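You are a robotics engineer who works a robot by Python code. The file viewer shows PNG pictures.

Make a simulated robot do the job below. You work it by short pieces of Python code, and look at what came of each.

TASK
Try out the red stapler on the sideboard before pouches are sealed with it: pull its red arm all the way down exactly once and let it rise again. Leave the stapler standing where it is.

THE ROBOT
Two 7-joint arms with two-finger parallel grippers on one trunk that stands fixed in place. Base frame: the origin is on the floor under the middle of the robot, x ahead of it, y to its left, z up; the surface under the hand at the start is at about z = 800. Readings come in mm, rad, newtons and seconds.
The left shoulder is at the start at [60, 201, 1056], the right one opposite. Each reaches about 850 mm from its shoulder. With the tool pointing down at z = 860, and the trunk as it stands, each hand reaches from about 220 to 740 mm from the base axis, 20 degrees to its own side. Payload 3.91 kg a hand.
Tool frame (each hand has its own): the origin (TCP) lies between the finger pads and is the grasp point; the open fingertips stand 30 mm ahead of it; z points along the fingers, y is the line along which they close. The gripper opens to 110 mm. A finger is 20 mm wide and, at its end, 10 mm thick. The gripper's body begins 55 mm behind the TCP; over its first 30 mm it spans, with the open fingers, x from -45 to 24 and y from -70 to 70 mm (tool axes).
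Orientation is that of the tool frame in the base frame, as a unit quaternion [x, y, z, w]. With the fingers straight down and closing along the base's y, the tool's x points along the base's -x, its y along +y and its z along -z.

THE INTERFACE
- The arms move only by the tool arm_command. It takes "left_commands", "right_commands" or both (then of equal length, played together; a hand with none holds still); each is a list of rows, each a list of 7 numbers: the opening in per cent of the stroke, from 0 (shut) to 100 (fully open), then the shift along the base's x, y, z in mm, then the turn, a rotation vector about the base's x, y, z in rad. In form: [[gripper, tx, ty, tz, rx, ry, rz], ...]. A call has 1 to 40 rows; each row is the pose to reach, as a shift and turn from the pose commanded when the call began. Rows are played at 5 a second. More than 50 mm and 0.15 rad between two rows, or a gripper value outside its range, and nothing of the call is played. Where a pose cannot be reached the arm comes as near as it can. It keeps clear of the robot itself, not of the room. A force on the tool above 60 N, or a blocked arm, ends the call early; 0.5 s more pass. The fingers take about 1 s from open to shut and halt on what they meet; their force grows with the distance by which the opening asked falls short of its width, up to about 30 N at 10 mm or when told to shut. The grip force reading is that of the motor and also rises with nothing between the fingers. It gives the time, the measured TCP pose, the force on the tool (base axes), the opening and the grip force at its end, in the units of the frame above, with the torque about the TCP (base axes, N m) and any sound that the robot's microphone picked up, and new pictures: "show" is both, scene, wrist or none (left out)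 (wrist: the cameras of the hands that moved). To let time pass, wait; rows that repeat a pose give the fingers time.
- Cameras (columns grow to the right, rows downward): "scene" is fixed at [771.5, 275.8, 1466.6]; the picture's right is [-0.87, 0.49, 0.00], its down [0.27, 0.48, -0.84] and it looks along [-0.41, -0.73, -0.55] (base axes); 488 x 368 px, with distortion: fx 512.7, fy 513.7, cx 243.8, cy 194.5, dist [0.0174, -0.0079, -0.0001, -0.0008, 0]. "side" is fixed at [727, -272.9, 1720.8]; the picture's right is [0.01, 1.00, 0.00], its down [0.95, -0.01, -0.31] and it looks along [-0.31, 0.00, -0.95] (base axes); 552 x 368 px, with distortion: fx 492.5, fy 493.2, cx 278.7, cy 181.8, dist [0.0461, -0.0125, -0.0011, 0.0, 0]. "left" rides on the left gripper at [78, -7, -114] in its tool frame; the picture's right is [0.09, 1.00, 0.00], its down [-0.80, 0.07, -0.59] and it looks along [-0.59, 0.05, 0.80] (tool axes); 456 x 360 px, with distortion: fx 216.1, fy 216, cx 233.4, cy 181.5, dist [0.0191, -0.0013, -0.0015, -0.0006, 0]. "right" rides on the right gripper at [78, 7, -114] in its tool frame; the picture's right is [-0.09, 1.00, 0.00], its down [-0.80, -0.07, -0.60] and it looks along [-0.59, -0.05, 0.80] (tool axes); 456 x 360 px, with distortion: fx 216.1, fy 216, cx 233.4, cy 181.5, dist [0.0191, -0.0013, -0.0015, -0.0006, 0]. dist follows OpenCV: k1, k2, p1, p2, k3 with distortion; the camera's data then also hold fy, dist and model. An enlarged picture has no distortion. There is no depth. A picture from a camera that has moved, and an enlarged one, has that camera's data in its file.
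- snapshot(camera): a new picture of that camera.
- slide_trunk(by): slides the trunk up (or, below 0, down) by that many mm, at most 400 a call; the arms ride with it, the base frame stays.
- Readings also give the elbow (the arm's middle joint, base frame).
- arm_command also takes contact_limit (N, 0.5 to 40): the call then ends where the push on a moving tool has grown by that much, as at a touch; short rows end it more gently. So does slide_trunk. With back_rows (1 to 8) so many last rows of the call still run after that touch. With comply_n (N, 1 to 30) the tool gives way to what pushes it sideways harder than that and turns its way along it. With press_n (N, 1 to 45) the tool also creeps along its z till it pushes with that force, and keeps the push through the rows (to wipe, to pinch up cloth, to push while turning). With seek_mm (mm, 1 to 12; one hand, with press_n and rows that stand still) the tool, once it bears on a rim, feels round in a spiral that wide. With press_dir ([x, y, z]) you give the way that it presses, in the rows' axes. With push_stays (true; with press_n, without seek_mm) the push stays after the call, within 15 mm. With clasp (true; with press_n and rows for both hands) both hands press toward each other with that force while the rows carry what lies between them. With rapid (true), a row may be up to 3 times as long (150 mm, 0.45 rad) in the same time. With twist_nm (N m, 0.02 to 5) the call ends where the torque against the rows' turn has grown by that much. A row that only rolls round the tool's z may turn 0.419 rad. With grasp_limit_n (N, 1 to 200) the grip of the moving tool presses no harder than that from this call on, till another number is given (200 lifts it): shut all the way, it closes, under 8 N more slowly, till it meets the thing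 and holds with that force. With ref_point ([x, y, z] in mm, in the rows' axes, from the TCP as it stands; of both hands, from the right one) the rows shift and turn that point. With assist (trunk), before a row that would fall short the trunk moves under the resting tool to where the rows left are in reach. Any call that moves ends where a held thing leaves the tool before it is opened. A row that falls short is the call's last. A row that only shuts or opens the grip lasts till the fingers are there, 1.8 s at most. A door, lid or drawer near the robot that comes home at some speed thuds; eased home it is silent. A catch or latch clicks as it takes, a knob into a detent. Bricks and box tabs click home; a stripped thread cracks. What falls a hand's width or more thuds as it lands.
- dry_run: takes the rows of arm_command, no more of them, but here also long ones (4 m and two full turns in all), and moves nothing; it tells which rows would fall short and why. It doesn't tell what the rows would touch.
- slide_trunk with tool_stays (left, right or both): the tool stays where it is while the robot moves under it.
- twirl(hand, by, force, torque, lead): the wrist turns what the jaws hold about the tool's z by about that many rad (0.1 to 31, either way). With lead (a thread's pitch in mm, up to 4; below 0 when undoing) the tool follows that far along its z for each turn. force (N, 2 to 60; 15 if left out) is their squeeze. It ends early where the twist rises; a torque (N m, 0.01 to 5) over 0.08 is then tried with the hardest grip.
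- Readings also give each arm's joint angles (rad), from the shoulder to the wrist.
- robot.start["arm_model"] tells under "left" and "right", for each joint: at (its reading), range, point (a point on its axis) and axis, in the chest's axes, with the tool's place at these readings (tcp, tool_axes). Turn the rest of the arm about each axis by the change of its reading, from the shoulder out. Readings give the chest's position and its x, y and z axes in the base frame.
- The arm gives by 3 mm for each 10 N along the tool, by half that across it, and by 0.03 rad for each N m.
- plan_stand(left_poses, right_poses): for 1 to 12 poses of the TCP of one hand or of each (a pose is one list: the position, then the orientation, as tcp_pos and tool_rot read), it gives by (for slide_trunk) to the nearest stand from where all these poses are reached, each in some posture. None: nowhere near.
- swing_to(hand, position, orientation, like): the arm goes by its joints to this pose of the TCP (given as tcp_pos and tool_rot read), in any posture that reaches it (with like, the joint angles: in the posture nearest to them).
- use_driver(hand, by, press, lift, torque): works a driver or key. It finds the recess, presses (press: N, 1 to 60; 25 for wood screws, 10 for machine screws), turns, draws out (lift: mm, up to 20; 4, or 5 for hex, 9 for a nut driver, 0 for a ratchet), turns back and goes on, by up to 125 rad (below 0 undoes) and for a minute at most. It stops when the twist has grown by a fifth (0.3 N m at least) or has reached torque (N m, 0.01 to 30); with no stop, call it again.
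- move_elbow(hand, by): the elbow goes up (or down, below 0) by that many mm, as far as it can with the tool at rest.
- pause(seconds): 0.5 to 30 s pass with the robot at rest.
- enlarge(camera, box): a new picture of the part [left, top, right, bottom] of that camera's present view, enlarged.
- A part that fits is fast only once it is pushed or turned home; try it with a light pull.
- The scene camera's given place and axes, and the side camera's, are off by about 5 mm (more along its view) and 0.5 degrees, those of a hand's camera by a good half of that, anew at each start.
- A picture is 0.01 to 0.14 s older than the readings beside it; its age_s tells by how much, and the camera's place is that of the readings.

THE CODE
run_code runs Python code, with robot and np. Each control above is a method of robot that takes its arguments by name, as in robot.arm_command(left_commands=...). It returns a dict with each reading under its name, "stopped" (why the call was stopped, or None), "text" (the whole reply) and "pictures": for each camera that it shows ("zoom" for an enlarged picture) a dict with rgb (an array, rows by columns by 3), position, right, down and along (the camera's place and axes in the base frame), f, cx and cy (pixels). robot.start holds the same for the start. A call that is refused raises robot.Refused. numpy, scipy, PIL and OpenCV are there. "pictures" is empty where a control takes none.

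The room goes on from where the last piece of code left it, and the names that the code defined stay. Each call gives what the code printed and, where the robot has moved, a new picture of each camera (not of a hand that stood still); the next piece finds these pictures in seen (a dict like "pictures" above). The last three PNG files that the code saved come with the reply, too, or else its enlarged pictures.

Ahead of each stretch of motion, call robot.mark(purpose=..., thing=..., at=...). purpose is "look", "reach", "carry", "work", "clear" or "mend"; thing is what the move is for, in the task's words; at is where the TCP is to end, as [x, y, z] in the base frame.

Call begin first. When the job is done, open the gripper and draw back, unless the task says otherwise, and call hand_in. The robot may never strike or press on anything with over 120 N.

Request:
begin()

```text
The code runs in /workdir/runs/start0.
t: 0.0
left_tcp_pos: [375.2, -35.9, 1132.4]
left_tool_rot: [0.001, 1.0, 0.001, 0.0]
left_wrist_force: [-0.2, 0.5, 0.0]
left_wrist_torque: [-0.03, 0.03, 0.03]
left_gripper_width: 109.9
left_finger_force: 0.0
left_joint angles: [-0.824, 0.487, -0.044, 1.461, -0.227, 1.449, 0.84]
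left_elbow: [167.8, 194.1, 1377.9]
right_tcp_pos: [286.4, -399.2, 1057.9]
right_tool_rot: [0.0, 1.0, 0.001, 0.0]
right_wrist_force: [0.3, -0.2, -0.2]
right_wrist_torque: [0.02, 0.0, 0.01]
right_gripper_width: 109.8
right_finger_force: 0.1
right_joint angles: [0.435, -0.148, -0.031, 1.95, -0.34, 1.199, -0.363]
right_elbow: [14.3, -293.6, 1378.2]
trunk travel left (down, up): [-500.0, 90.0]
chest position: [1.1, -1.1, 1056.0]
chest axes: [[1.0, 0.0, -0.0011], [0.0, 1.0, 0.0009], [0.0011, -0.0009, 1.0]]
at 0 s; pictures: scene, right, left, side
```

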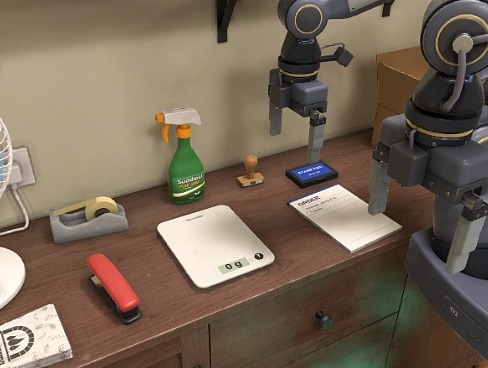

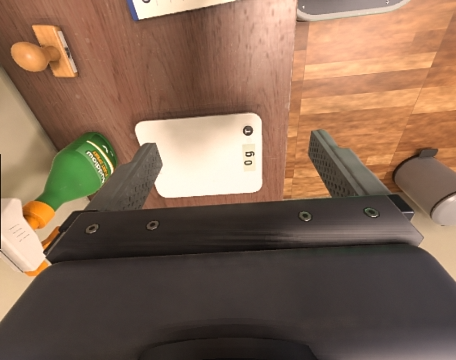

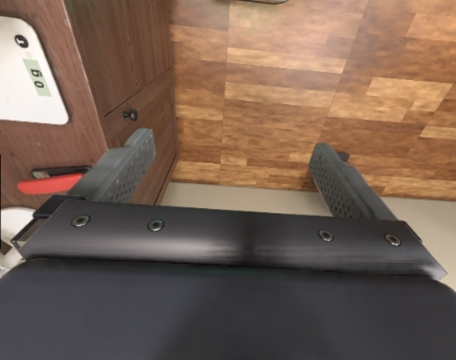

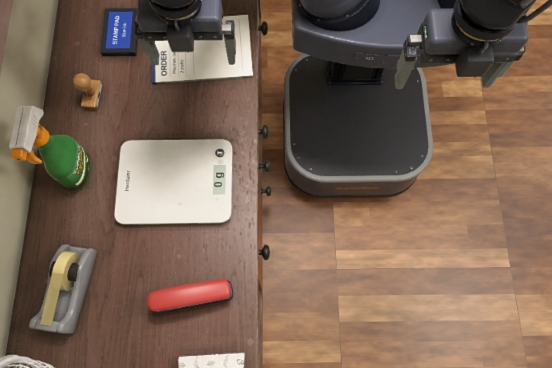

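```python
from PIL import Image
print(robot.start.keys())
for k,v in robot.start['pictures'].items(): print(k,{a:(b if a!='rgb' else b.shape) for a,b in v.items()})
a=robot.enlarge(camera='scene',box=[70,240,170,340])
b=robot.enlarge(camera='side',box=[135,255,245,335])
for r in (a,b):
    z=r['pictures']['zoom']; print({k:(v if k!='rgb' else v.shape) for k,v in z.items()})
print(robot.start['arm_model'])
```

```text
dict_keys(['stopped', 'text', 't', 'left_tcp_pos', 'left_tool_rot', 'left_wrist_force', 'left_wrist_torque', 'left_gripper_width', 'left_finger_force', 'left_joint angles', 'left_elbow', 'right_tcp_pos', 'right_tool_rot', 'right_wrist_force', 'right_wrist_torque', 'right_gripper_width', 'right_finger_force', 'right_joint angles', 'right_elbow', 'trunk travel left (down, up)', 'chest position', 'chest axes', 'pictures', 'arm_model'])
scene {'position': array([ 771.5,  275.8, 1466.6]), 'right': array([-0.8717,  0.49  ,  0.    ]), 'down': array([ 0.2687,  0.478 , -0.8363]), 'along': array([-0.4097, -0.729 , -0.5483]), 'f': 512.7, 'cx': 243.8, 'cy': 194.5, 'fy': 513.7, 'dist': array([ 0.0174, -0.0079, -0.0001, -0.0008,  0.    ]), 'model': 'radial', 'age_s': 0.118, 'rgb': (368, 488, 3)}
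right {'position': array([ 209.7, -395. , 1171.9]), 'right': array([0.0875, 0.9961, 0.0018]), 'down': array([ 0.8018, -0.0716,  0.5933]), 'along': array([ 0.5911, -0.0504, -0.8051]), 'f': 216.1, 'cx': 233.4, 'cy': 181.5, 'fy': 216.0, 'dist': array([ 0.0191, -0.0013, -0.0015, -0.0006,  0.    ]), 'model': 'radial', 'age_s': 0.105, 'rgb': (360, 456, 3)}
left {'position': array([ 297.1,  -43.7, 1246.2]), 'right': array([-8.810e-02,  9.961e-01,  6.000e-04]), 'down': array([0.8013, 0.0706, 0.5941]), 'along': array([ 0.5917,  0.0529, -0.8044]), 'f': 216.1, 'cx': 233.4, 'cy': 181.5, 'fy': 216.0, 'dist': array([ 0.0191, -0.0013, -0.0015, -0.0006,  0.    ]), 'model': 'radial', 'age_s': 0.122, 'rgb': (360, 456, 3)}
side {'position': array([ 727. , -272.9, 1720.8]), 'right': array([0.012 , 0.9999, 0.    ]), 'down': array([ 0.9494, -0.0114, -0.3138]), 'along': array([-0.3138,  0.0038, -0.9495]), 'f': 492.5, 'cx': 278.7, 'cy': 181.8, 'fy': 493.2, 'dist': array([ 0.0461, -0.0125, -0.0011,  0.    ,  0.    ]), 'model': 'radial', 'age_s': 0.11, 'rgb': (368, 552, 3)}
{'position': array([ 771.5,  275.8, 1466.6]), 'right': array([-0.8717,  0.49  ,  0.    ]), 'down': array([ 0.2687,  0.478 , -0.8363]), 'along': array([-0.4097, -0.729 , -0.5483]), 'f': 1916.5, 'cx': 705.4, 'cy': -169.6, 'age_s': 0.118, 'rgb': (372, 488, 3)}
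{'position': array([ 727. , -272.9, 1720.8]), 'right': array([0.012 , 0.9999, 0.    ]), 'down': array([ 0.9494, -0.0114, -0.3138]), 'along': array([-0.3138,  0.0038, -0.9495]), 'f': 2302.4, 'cx': 688.8, 'cy': -340.4, 'age_s': 0.11, 'rgb': (372, 552, 3)}
{'left': {'at': [-0.8231, 0.48677, -0.04311, 1.46049, -0.22724, 1.44897, 0.83881], 'range': [[-2.25147, 2.25147], [-1.46608, 2.05949], [-2.56563, 2.56563], [0.03491, 2.6529], [-2.86234, 2.86234], [-2.00713, 2.00713], [-3.00197, 3.00197]], 'point': [[59.0, 147.0, -151.0], [58.9, 202.4, 0.1], [91.0, 200.5, 96.3], [166.0, 196.2, 320.6], [232.3, 122.4, 308.6], [373.0, -34.3, 283.2], [373.1, -34.3, 213.2]], 'axis': [[-0.001, 0.3438, 0.9391], [0.7335, 0.6385, -0.233], [-0.3171, 0.0183, -0.9482], [0.7069, 0.6711, -0.2234], [-0.6634, 0.7386, 0.1199], [0.744, 0.6682, 0.0003], [-0.0013, 0.0011, 1.0]], 'slides': [False, False, False, False, False, False, False], 'tcp': [373.3, -34.5, 78.2], 'tool_axes': [[-1.0, 0.0002, -0.0013], [0.0002, 1.0, -0.0011], [0.0013, -0.0011, -1.0]]}, 'right': {'at': [0.43371, -0.14888, -0.03194, 1.94901, -0.33999, 1.19904, -0.3639], 'range': [[-2.25147, 2.25147], [-1.46608, 2.05949], [-2.56563, 2.56563], [0.03491, 2.6529], [-2.86234, 2.86234], [-2.00713, 2.00713], [-3.00197, 3.00197]], 'point': [[59.0, -145.4, -150.8], [58.9, -200.5, 0.5], [45.1, -228.8, 96.8], [13.1, -295.0, 321.7], [100.0, -328.1, 285.6], [284.8, -398.5, 208.8], [284.9, -398.6, 138.8]], 'axis': [[0.001, 0.3421, -0.9397], [0.4199, 0.8527, 0.3108], [-0.1355, -0.2797, 0.9505], [0.4484, 0.8381, 0.3106], [0.8711, -0.3319, -0.362], [0.3559, 0.9345, -0.0002], [0.0011, -0.0007, -1.0]], 'slides': [False, False, False, False, False, False, False], 'tcp': [285.1, -398.7, 3.8], 'tool_axes': [[-1.0, 0.0001, -0.0011], [0.0001, 1.0, -0.0007], [0.0011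, -0.0007, -1.0]]}}
at 0 s; pictures: 002_zoom.png, 003_zoom.png
```

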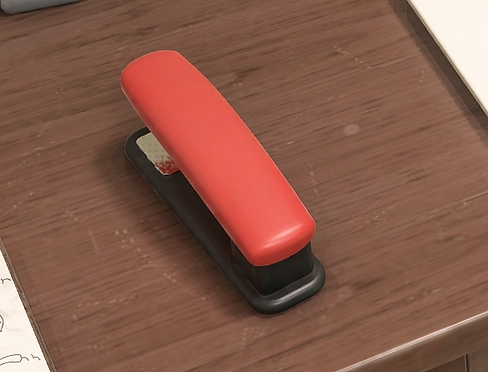

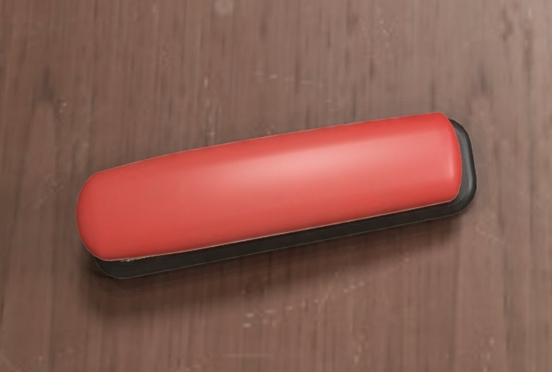

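```python
import cv2
za=a['pictures']['zoom']; zb=b['pictures']['zoom']
def ray(c,u,v):
    f=c['f']; fy=c.get('fy',f)
    x=(u-c['cx'])/f; y=(v-c['cy'])/fy
    if 'dist' in c and c['dist'] is not None:
        K=np.array([[f,0,c['cx']],[0,fy,c['cy']],[0,0,1]])
        x,y=cv2.undistortPoints(np.array([[[u,v]]],float),K,np.array(c['dist'],float))[0,0]
    d=np.array(c['along'])+x*np.array(c['right'])+y*np.array(c['down'])
    return np.array(c['position'],float),d/np.linalg.norm(d)
def onz(c,u,v,z):
    p,d=ray(c,u,v); return p+d*(z-p[2])/d[2]
def tri(*obs):
    A=np.zeros((3,3));B=np.zeros(3);R=[]
    for c,u,v in obs:
        p,d=ray(c,u,v); M=np.eye(3)-np.outer(d,d); A+=M;B+=M@p;R.append((p,M))
    X=np.linalg.solve(A,B)
    return X.round(1),[round(float(np.linalg.norm(M@(X-p))),1) for p,M in R]
def proj(c,P):
    d=np.array(P,float)-c['position']
    z=d@c['along']; x=d@c['right']/z; y=d@c['down']/z
    if 'dist' in c:
        k=c['dist']; r2=x*x+y*y; s=1+k[0]*r2+k[1]*r2*r2
        x,y=x*s+2*k[2]*x*y+k[3]*(r2+2*x*x), y*s+k[2]*(r2+2*y*y)+2*k[3]*x*y
    return np.array([c['cx']+c['f']*x,c['cy']+c.get('fy',c['f'])*y])
print('nose',tri((za,146,54),(zb,79,213)))
print('rear',tri((za,286,255),(zb,460,158)))
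print('base rear',tri((za,298,302),(zb,476,162)))
print('base front +x',tri((za,127,150),(zb,108,275)))
S=robot.start['pictures']
print('scale button',tri((S['scene'],259,256),(S['side'],220,153)),tri((S['scene'],259,256),(S['side'],220,153),(S['right'],247,130.5),(S['left'],21,41)))
c=robot.enlarge(camera='left',box=[5,145,105,215]); zc=c['pictures']['zoom']
c=robot.enlarge(camera='scene',box=[80,245,160,330]); zd=c['pictures']['zoom']
```

```text
nose (array([ 653.3, -495.5,  856.3]), [1.1, 1.1])
rear (array([ 632. , -358.9,  829. ]), [1.0, 1.0])
base rear (array([ 630.8, -355.3,  801.5]), [1.1, 1.1])
base front +x (array([ 671.8, -497.1,  799.7]), [1.0, 1.0])
scale button (array([ 366.5, -384.3,  815.4]), [0.1, 0.1]) (array([ 363.5, -385.8,  814.2]), [1.9, 2.8, 1.9, 5.4])
at 0 s; pictures: 004_zoom.png, 005_zoom.png
```

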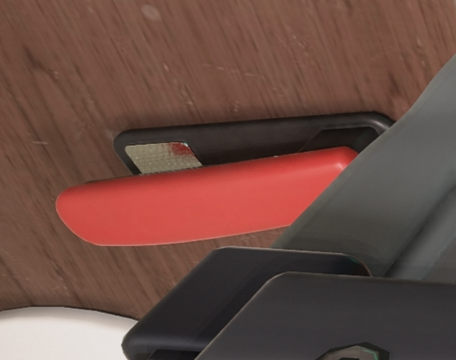

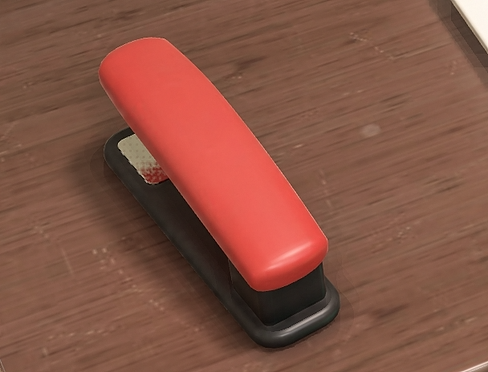

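```python
from scipy.spatial.transform import Rotation as Rot
# centre line from red outline in the side camera
def redmask(im):
    im=im.astype(int); m=((im[...,0]>140)&(im[...,0]-im[...,1]>55)&(im[...,0]>1.35*im[...,2])).astype(np.uint8)
    n,l,s,_=cv2.connectedComponentsWithStats(m); k=1+np.argmax(s[1:,4]); m=(l==k).astype(np.uint8)
    cs,_=cv2.findContours(m,cv2.RETR_EXTERNAL,cv2.CHAIN_APPROX_NONE); return cs[0][:,0,:]
print('base edge',onz(zb,130,277,800),onz(zb,455,213,800))
print('left nose',tri((za,146,54),(zb,79,213),(zc,58,215)))
print('anvil',tri((zd,119,143),(zc,139,175)),tri((zd,150,184),(zc,203,167)))
u=np.array([0.17,-0.985,0]);u/=np.linalg.norm(u); Z=np.array([0,0,1.])
def Rtool(u,th):
    z=-np.cos(th)*Z+np.sin(th)*u; y=-(np.cos(th)*u+np.sin(th)*Z); x=np.cross(y,z)
    return Rot.from_matrix(np.c_[x,y,z])
p0=np.array(robot.start['right_tcp_pos']);R0=Rot.from_quat(robot.start['right_tool_rot'])
for deg in (10,15,20):
    R=Rtool(u,np.radians(deg)); tz=R.as_matrix()[:,2]
    rv=(R*R0.inv()).as_rotvec()
    rows=[]
    for tip in ([648,-474,925],[650,-483,865],[652,-488,825]):
        p=np.array(tip)-30*tz
        rows.append([0,*(p-p0),*rv])
    print(deg,robot.dry_run(right_commands=rows)['text'])
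```

```text
base edge [ 671.65642312 -488.422928    800.        ] [ 648.99773977 -363.16854701  800.        ]
left nose (array([ 650.9, -500.8,  851.2]), [2.7, 4.0, 4.6])
anvil (array([ 665.1, -511.6,  793.7]), [1.8, 1.8]) (array([ 660.2, -480.2,  790.7]), [0.1, 0.1])
10 every row is in reach
15 every row is in reach
20 every row is in reach
at 0 s; pictures: scene, side
```

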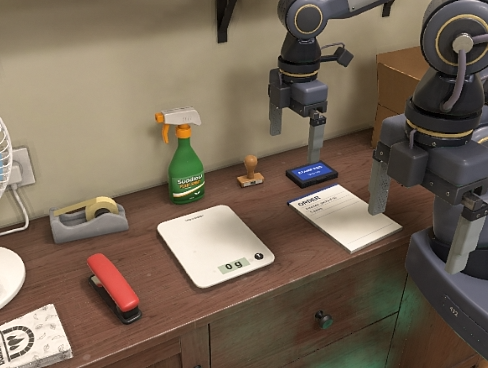

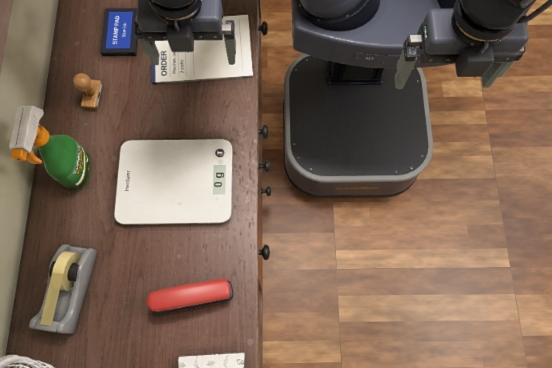

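```python
th=np.radians(12); R=Rtool(u,th); tz=R.as_matrix()[:,2]
rv=(R*R0.inv()).as_rotvec()
tip=np.array([648,-474,905.]); p1=tip-30*tz
N=15; rows=[]
c1=p0+np.array([170,-25,-15]); c2=p1+np.array([-45,12,65])
for i in range(1,N+1):
    t=i/N; s=0.5*t+0.5*(3*t*t-2*t**3)
    p=(1-s)**3*p0+3*(1-s)**2*s*c1+3*(1-s)*s*s*c2+s**3*p1
    rows.append([max(0,100*(1-t*1.4)),*(p-p0),*(rv*s)])
print(np.linalg.norm(np.diff(np.array([[0]*7]+rows)[:,1:4],axis=0),axis=1).round())
d=robot.dry_run(right_commands=rows); print(d['text'])
if 'every row is in reach' in d['text']:
    robot.mark(purpose='reach',thing='red arm of the stapler',at=p1.round(1).tolist())
    r=robot.arm_command(right_commands=rows,show='both'); print(r['text']); print(p1,R.as_quat())
```

```text
[20. 26. 30. 34. 36. 36. 36. 34. 31. 28. 24. 21. 17. 13. 10.]
every row is in reach
t: 4.2
left_tcp_pos: [375.0, -35.8, 1132.4]
left_tool_rot: [0.001, 1.0, 0.002, -0.001]
left_wrist_force: [0.1, -0.6, 0.8]
left_wrist_torque: [0.02, -0.03, 0.01]
left_gripper_width: 109.9
left_finger_force: 0.0
left_joint angles: [-0.826, 0.483, -0.042, 1.464, -0.227, 1.45, 0.841]
left_elbow: [163.9, 195.6, 1376.8]
right_tcp_pos: [647.7, -468.8, 935.1]
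right_tool_rot: [-0.085, 0.991, -0.105, 0.008]
right_wrist_force: [-1.1, 0.2, 0.3]
right_wrist_torque: [-0.02, 0.0, 0.04]
right_gripper_width: 0.0
right_finger_force: 20.4
right_joint angles: [0.302, 1.056, -0.012, 0.555, -0.522, 1.339, -0.408]
right_elbow: [340.3, -339.6, 1182.6]
right joints allow a turn about the tool's z of: [3.491, -2.618]
trunk travel left (down, up): [-500.0, 90.0]
chest position: [2.3, -1.6, 1055.6]
chest axes: [[1.0, 0.0, -0.0023], [0.0, 1.0, 0.0011], [0.0023, -0.0011, 1.0]]
[ 646.93918617 -467.85351986  934.34442802] [-0.08488109  0.99089303 -0.10414705  0.00892136]
at 4 s; pictures: scene, right, side
```

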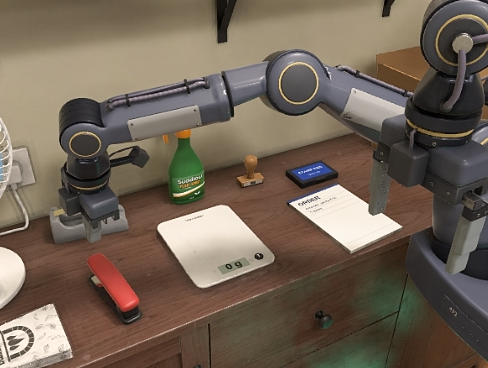

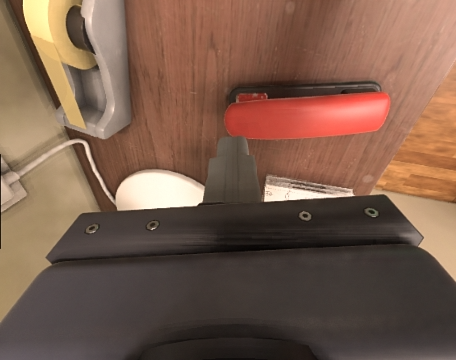

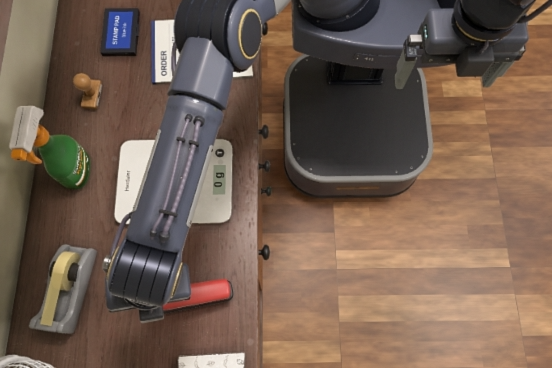

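```python
H=dict(seen)
ze=robot.enlarge(camera='right',box=[205,50,405,190])['pictures']['zoom']
zf=robot.enlarge(camera='scene',box=[55,205,175,330])['pictures']['zoom']
zg=robot.enlarge(camera='right',box=[205,75,295,165])['pictures']['zoom']
for z in (ze,zf,zg): print({k:(v if k!='rgb' else v.shape) for k,v in z.items()})
pc=np.array(r['right_tcp_pos']);Rc=Rot.from_quat(r['right_tool_rot'])
for x in (-10,10):
    for y in (-10,10):
        P=pc+Rc.apply([x,y,30]); print(x,y,P.round(1),proj(zf,P).round(),proj(zg,P).round())
```

```text
{'position': array([ 566.9, -452.1, 1044.1]), 'right': array([-0.0764,  0.9751, -0.2081]), 'down': array([0.782 , 0.188 , 0.5943]), 'along': array([ 0.6186, -0.1173, -0.777 ]), 'f': 496.9, 'cx': 65.2, 'cy': 319.6, 'age_s': 0.101, 'rgb': (360, 456, 3)}
{'position': array([ 771.5,  275.8, 1466.6]), 'right': array([-0.8717,  0.49  ,  0.    ]), 'down': array([ 0.2687,  0.478 , -0.8363]), 'along': array([-0.4097, -0.729 , -0.5483]), 'f': 1532.9, 'cx': 628.0, 'cy': -31.4, 'age_s': 0.114, 'rgb': (372, 488, 3)}
{'position': array([ 566.9, -452.1, 1044.1]), 'right': array([-0.0764,  0.9751, -0.2081]), 'down': array([0.782 , 0.188 , 0.5943]), 'along': array([ 0.6186, -0.1173, -0.777 ]), 'f': 870.2, 'cx': 161.2, 'cy': 426.0, 'age_s': 0.101, 'rgb': (360, 456, 3)}
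-10 -10 [ 660.2 -482.9  907.8] [163.  95.] [115. 354.]
-10 10 [ 656.9 -463.7  903.7] [178. 117.] [219. 346.]
10 -10 [ 640.5 -486.3  907.9] [194.  82.] [102. 259.]
10 10 [ 637.2 -467.1  903.7] [210. 103.] [213. 250.]
at 4 s; pictures: 013_zoom.png, 014_zoom.png, 015_zoom.png
```

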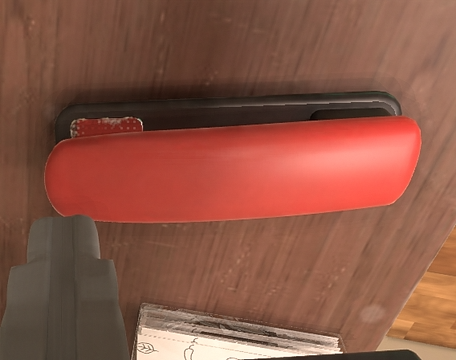

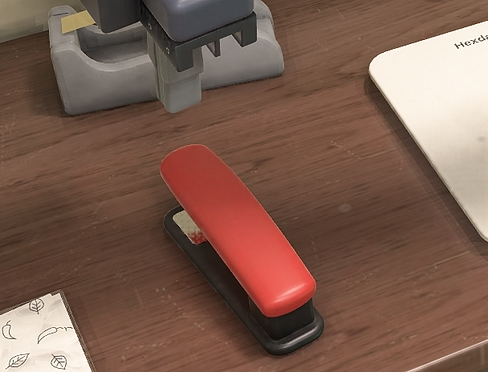

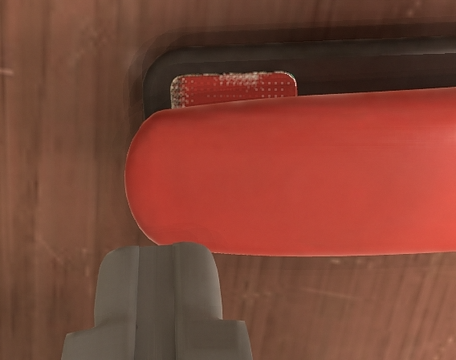

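```python
zf2=dict(zf); zf2['cx']-=7; zf2['cy']-=4
print('nose',tri((ze,45,178),(zf2,182,147)),tri((ze,45,178),(zb,79,213)),tri((ze,45,178),(zf2,182,147),(zb,79,213)))
print('rear',tri((ze,417,163),(zf2,294,307)),tri((ze,417,163),(zb,460,158)))
# superellipsoid-free estimate: mid-plane of the silhouettes across the arm
def widths(c,P,dirv):
    cs=redmask(c['rgb']).astype(float)
    q=proj(c,P); t=proj(c,P+dirv*5)-q; t/=np.linalg.norm(t); n=np.array([-t[1],t[0]])
    m=np.abs((cs-q)@t)<1.5; s=(cs[m]-q)@n
    out=[]
    for e in (s.min(),s.max()):
        pp=q+n*e; p,d=ray(c,*pp); nn=np.cross(d,dirv); nn/=np.linalg.norm(nn); out.append((p,nn))
    return out
for s in (20,35,60,90,120):
    P=np.array([652,-497,855.])-u*s-Z*0.17*s
    dirv=u+0.17*Z; dirv/=np.linalg.norm(dirv)
    A=[dirv];B=[dirv@P];W=[]
    for c in (ze,zf2,zb):
        (p,n1),(p,n2)=widths(c,P,dirv); n=(n1+n2)/2; A.append(n);B.append(n@p); W.append(abs(n1@(P-p)-n2@(P-p)))
    A=np.array(A);B=np.array(B)
    X=np.linalg.lstsq(A,B,rcond=None)[0]
    X2=np.linalg.solve(A[:3],B[:3])
    print(s,X.round(1),(A@X-B).round(1),X2.round(1),np.round(W,1))
print('base -x edge',onz(ze,75,104,800),onz(ze,385,92,800),'front',onz(ze,55,130,800))
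```

```text
nose (array([ 649.5, -495.7,  851. ]), [0.5, 0.5]) (array([ 651.2, -497.3,  846.1]), [0.7, 0.7]) (array([ 650.3, -496.5,  850.1]), [1.1, 0.8, 1.4])
rear (array([ 629. , -353.3,  829.9]), [0.8, 0.8]) (array([ 629.3, -356.7,  834.1]), [2.8, 2.8])
20 [ 649.7 -477.9  846.8] [ 0.  -0.1 -0.2  0.3] [ 649.5 -477.9  847. ] [28.  30.5 33. ]
35 [ 646.9 -462.7  846.8] [ 0.  -0.1 -0.3  0.3] [ 646.7 -462.7  847. ] [32.6 32.3 34.6]
60 [ 642.4 -437.7  845.5] [-0.  -0.1 -0.3  0.4] [ 642.1 -437.7  845.8] [33.4 33.5 35. ]
90 [ 637.5 -408.3  838.9] [-0.  -0.1 -0.3  0.4] [ 637.3 -408.3  839.2] [35.6 35.6 35.6]
120 [ 632.  -378.8  834.1] [ 0.  -0.1 -0.2  0.3] [ 631.8 -378.8  834.3] [34.7 33.1 33.6]
base -x edge [ 632.16573249 -494.30561422  800.        ] [ 610.48243426 -364.59094016  800.        ] front [ 645.48731147 -503.15512178  800.        ]
at 4 s; pictures: none, as the robot has not moved
```

```python
u=np.array([0.175,-0.985,0]);u/=np.linalg.norm(u)
tip0=pc+Rc.apply([0,0,30]); C=np.array([650.5,-483,857.])
def arc(d):  # tip place after d mm of stroke
    rad=np.hypot(107,33); h=max(33-d,0)
    return C+u*(np.sqrt(rad**2-h**2)-107)-Z*d
cur=tip0.copy()
def go(pts,**k):
    global cur
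    rows=[[0,*(np.array(p)-cur),0,0,0] for p in pts]
    r=robot.arm_command(right_commands=rows,**k); cur=np.array(pts[-1])
    t=np.array(r['right_tcp_pos'])+Rot.from_quat(r['right_tool_rot']).apply([0,0,30])
    print('cmd',cur.round(1),'tip',t.round(1),'F',r['right_wrist_force'],'T',r['right_wrist_torque'],r['stopped'])
    print([l for l in r['text'].split('\n') if not l.startswith(('left_','right_','chest','trunk'))])
    return r
pts=[tip0+(C-tip0)*s for s in (0.18,0.42,0.65,0.82,0.93,1.0)]+[arc(d) for d in (3.5,7,10.5,14)]
robot.mark(purpose='work',thing='red arm of the stapler',at=(arc(14)-30*tz).round(1).tolist())
r=go(pts)
robot.enlarge(camera='scene',box=[70,235,170,335]); robot.enlarge(camera='right',box=[185,50,425,220]);
```

```text
cmd [ 651.1 -486.3  843. ] tip [ 650.4 -486.6  845.8] F [-0.9, 0.6, 4.8] T [0.01, 0.02, 0.01] None
['t: 6.5', "right joints allow a turn about the tool's z of: [3.491, -2.618]"]
at 7 s; pictures: scene, right, side, 017_zoom.png, 018_zoom.png
```

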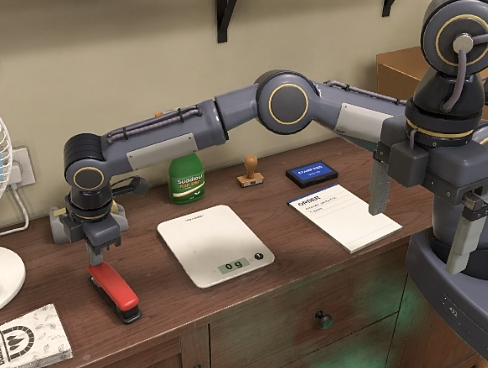

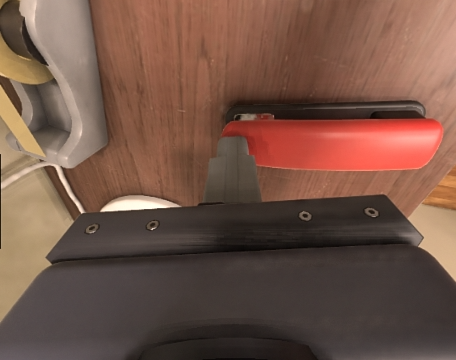

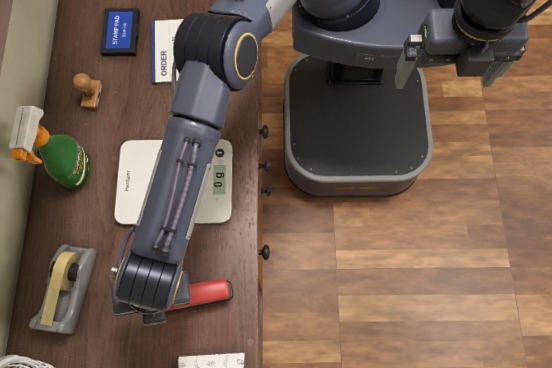

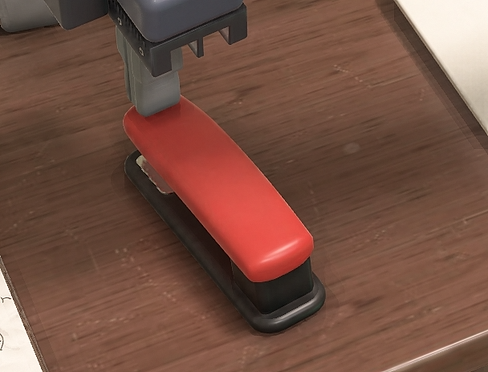

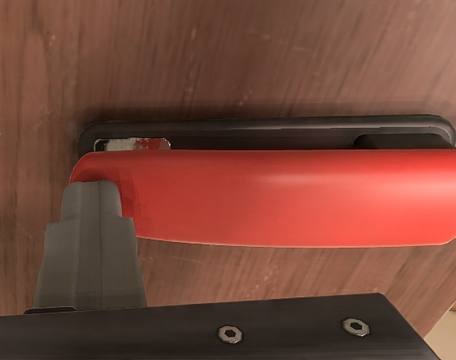

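```python
robot.mark(purpose='work',thing='red arm of the stapler',at=(arc(36)-30*tz).round(1).tolist())
d=14; F=4.8
while F<18 and d<44:
    step=min(11,(42-F)*0.3)
    r=go([arc(d+step*k/3) for k in (1,2,3)]); d+=step; F=r['right_wrist_force'][2]
    if r['stopped'] or 'click' in r['text'].lower() or 'sound' in r['text'].lower(): break
print(d)
robot.enlarge(camera='scene',box=[70,235,170,335]); robot.enlarge(camera='right',box=[195,60,456,230]);
```

```text
cmd [ 651.3 -487.6  832. ] tip [ 649.  -485.   840.9] F [-5.5, 2.3, 16.5] T [0.09, 0.17, 0.04] None
['t: 7.4', "right joints allow a turn about the tool's z of: [3.491, -2.618]", 'heard: thud']
cmd [ 651.4 -487.9  824.4] tip [ 649.1 -485.   840.6] F [-5.5, 2.5, 29.6] T [0.08, 0.2, 0.01] None
['t: 8.1', "right joints allow a turn about the tool's z of: [3.491, -2.618]"]
32.65
at 8 s; pictures: scene, right, side, 022_zoom.png, 023_zoom.png
```

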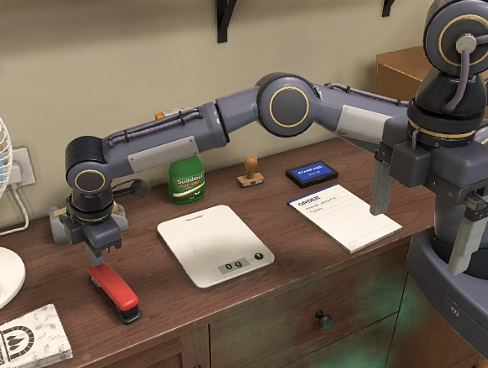

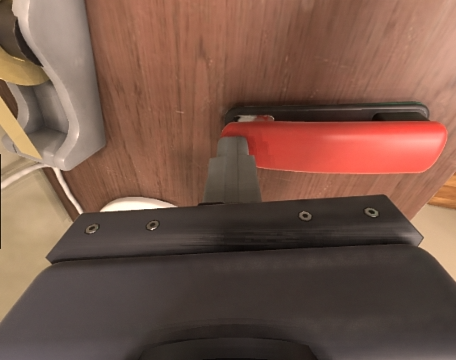

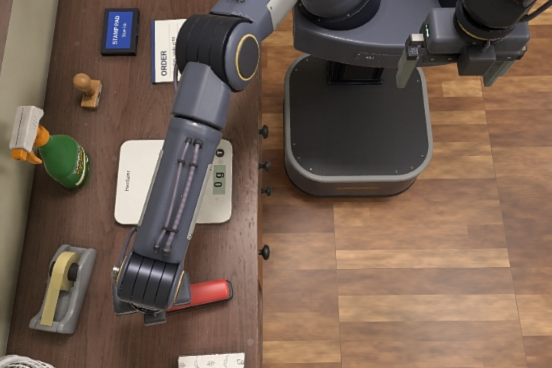

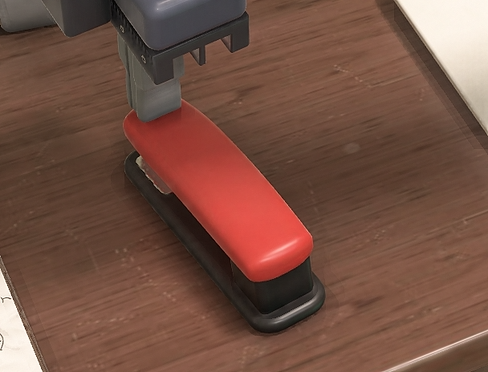

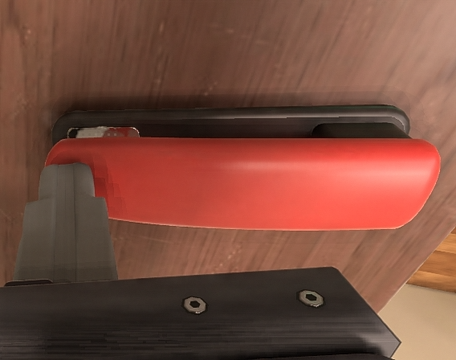

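```python
print(r['text'])
zh=robot.enlarge(camera='scene',box=[80,255,135,305])['pictures']['zoom']
zi=robot.enlarge(camera='right',box=[210,95,300,165])['pictures']['zoom']
zj=robot.enlarge(camera='left',box=[5,150,95,215])['pictures']['zoom']
```

```text
t: 8.1
left_tcp_pos: [373.7, -35.3, 1132.2]
left_tool_rot: [0.001, 1.0, 0.001, 0.0]
left_wrist_force: [0.0, 0.5, -0.3]
left_wrist_torque: [-0.01, -0.02, 0.0]
left_gripper_width: 109.9
left_finger_force: 0.1
left_joint angles: [-0.822, 0.487, -0.044, 1.463, -0.227, 1.449, 0.838]
left_elbow: [168.3, 193.7, 1377.2]
right_tcp_pos: [647.9, -478.7, 869.9]
right_tool_rot: [-0.083, 0.991, -0.107, 0.011]
right_wrist_force: [-5.5, 2.5, 29.6]
right_wrist_torque: [0.08, 0.2, 0.01]
right_gripper_width: 0.0
right_finger_force: 20.3
right_joint angles: [0.353, 1.166, -0.021, 0.532, -0.517, 1.234, -0.412]
right_elbow: [350.7, -349.9, 1145.7]
right joints allow a turn about the tool's z of: [3.491, -2.618]
trunk travel left (down, up): [-500.0, 90.0]
chest position: [-0.2, 1.0, 1056.3]
chest axes: [[1.0, 0.0, 0.0002], [0.0, 1.0, -0.0007], [-0.0002, 0.0007, 1.0]]
at 8 s; pictures: 025_zoom.png, 026_zoom.png, 027_zoom.png
```

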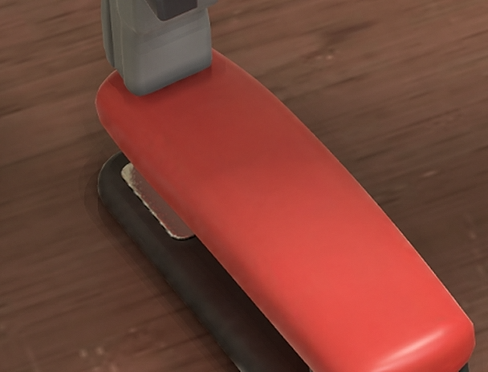

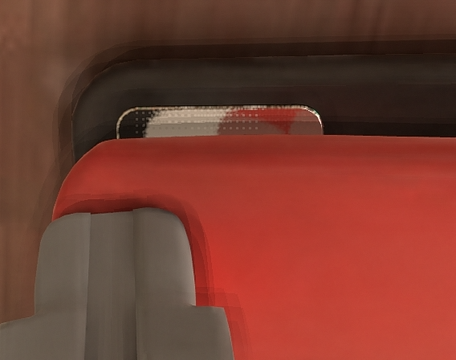

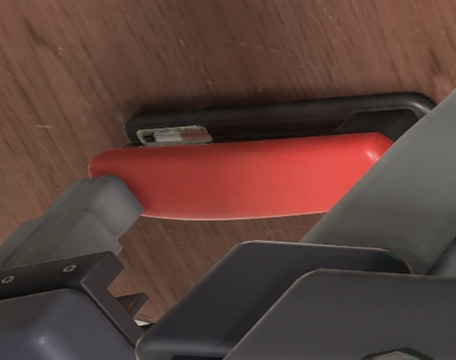

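```python
robot.mark(purpose='work',thing='red arm of the stapler',at=[648,-479,869])
base=cur.copy(); dv=np.array([-0.8,0.3,-8.3])
r=go([base+dv*k/3 for k in (1,2,3)])
zh2=robot.enlarge(camera='scene',box=[80,255,135,305])['pictures']['zoom']
zi2=robot.enlarge(camera='right',box=[210,95,300,165])['pictures']['zoom']
```

```text
cmd [ 650.6 -487.6  816.1] tip [ 649.2 -485.   840.4] F [-6.2, 2.6, 41.3] T [0.07, 0.27, 0.04] None
['t: 9.1', "right joints allow a turn about the tool's z of: [3.491, -2.618]"]
at 9 s; pictures: scene, side, 029_zoom.png, 030_zoom.png
```

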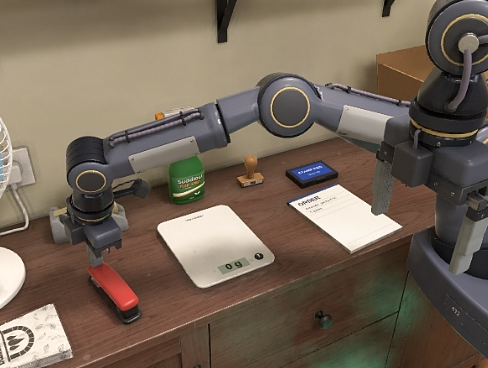

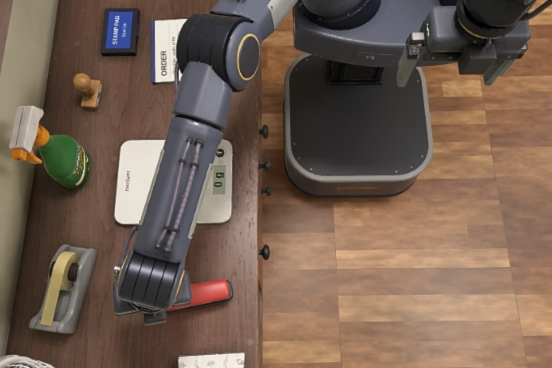

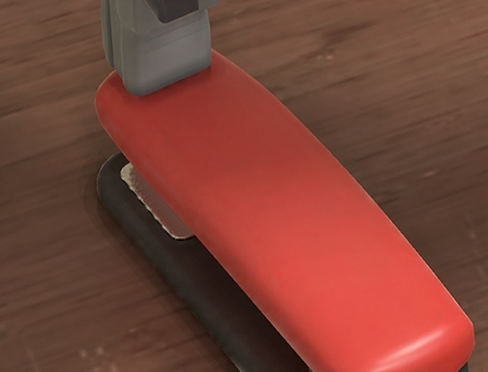

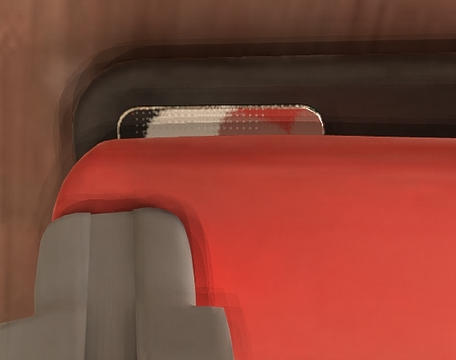

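```python
path=[((650.8,-487,826),0),((650.8,-486.5,835),0),((650.8,-486,842),0),((650.6,-485,848),0),((650.5,-484,854),0),((650.3,-483,862),0),
((649,-481,876),0),((646,-477,896),15),((639,-471,919),35),((628,-464,941),55),((614,-457,959),75),((600,-451,971),95),((590,-447,978),100),((586,-445,980),100)]
rows=[[g,*(np.array(p)-cur),0,0,0] for p,g in path]
robot.mark(purpose='clear',thing='red stapler',at=(np.array(path[-1][0])-30*tz).round(1).tolist())
r=robot.arm_command(right_commands=rows); print(r['text'])
a2=robot.enlarge(camera='scene',box=[70,240,170,340])['pictures']['zoom']
b2=robot.enlarge(camera='side',box=[135,255,245,335])['pictures']['zoom']
for o,n in ((za,a2),(zb,b2)):
    print(cv2.boundingRect(redmask(o['rgb'])),cv2.boundingRect(redmask(n['rgb'])))
Image.fromarray(np.vstack([np.hstack([za['rgb'],zb['rgb']]),np.hstack([a2['rgb'],b2['rgb']])]).astype(np.uint8)).save('cmp.png')
```

```text
t: 12.4
left_tcp_pos: [376.2, -36.3, 1133.8]
left_tool_rot: [0.001, 1.0, 0.002, -0.001]
left_wrist_force: [-0.3, 1.1, -0.1]
left_wrist_torque: [-0.05, 0.05, -0.04]
left_gripper_width: 109.9
left_finger_force: 0.1
left_joint angles: [-0.826, 0.485, -0.042, 1.461, -0.227, 1.45, 0.841]
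left_elbow: [167.2, 198.9, 1376.3]
right_tcp_pos: [582.6, -437.6, 1009.6]
right_tool_rot: [-0.084, 0.991, -0.104, 0.01]
right_wrist_force: [-1.2, -0.4, -0.8]
right_wrist_torque: [-0.01, -0.02, -0.01]
right_gripper_width: 110.2
right_finger_force: 0.0
right_joint angles: [0.243, 0.71, -0.003, 1.0, -0.55, 1.283, -0.304]
right_elbow: [271.8, -337.4, 1278.6]
right joints allow a turn about the tool's z of: [3.84, -2.793]
trunk travel left (down, up): [-500.0, 90.0]
chest position: [3.3, -0.9, 1054.8]
chest axes: [[1.0, 0.0, -0.002], [0.0, 1.0, 0.001], [0.002, -0.001, 1.0]]
(120, 50, 196, 215) (120, 50, 195, 215)
(77, 112, 385, 146) (83, 112, 379, 147)
at 12 s; pictures: scene, right, side, cmp.png
```

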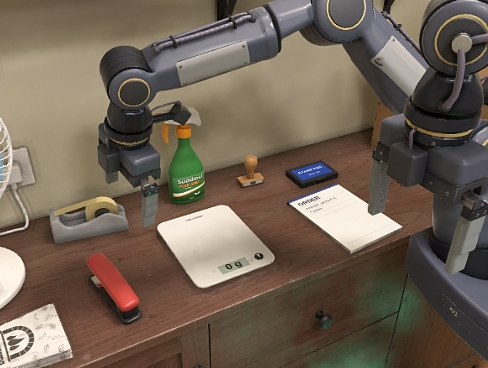

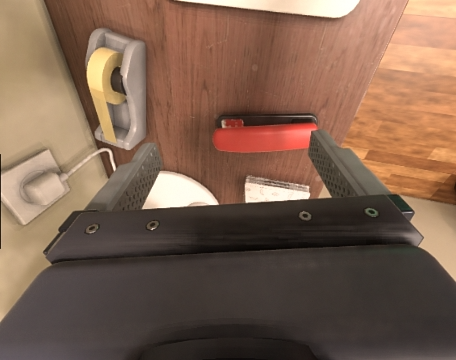

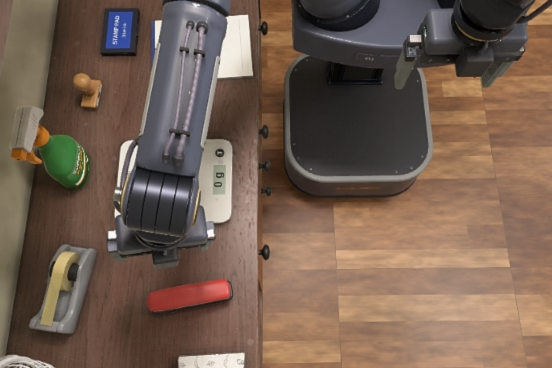

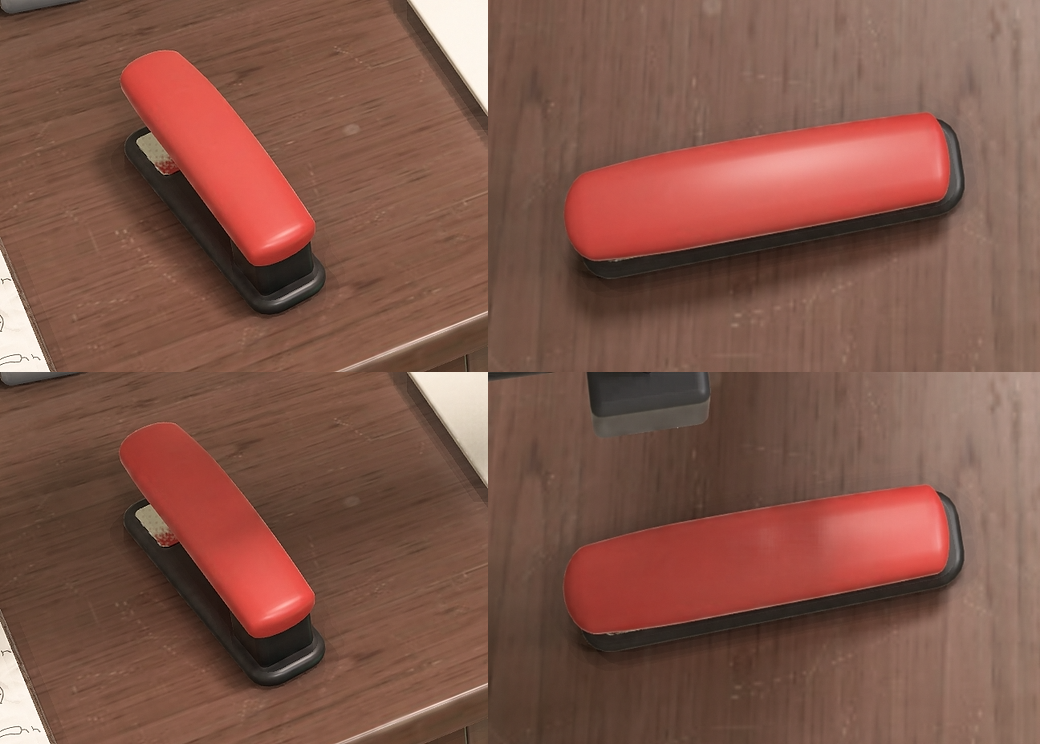

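Request:
hand_in()

```text
Handed in.
```

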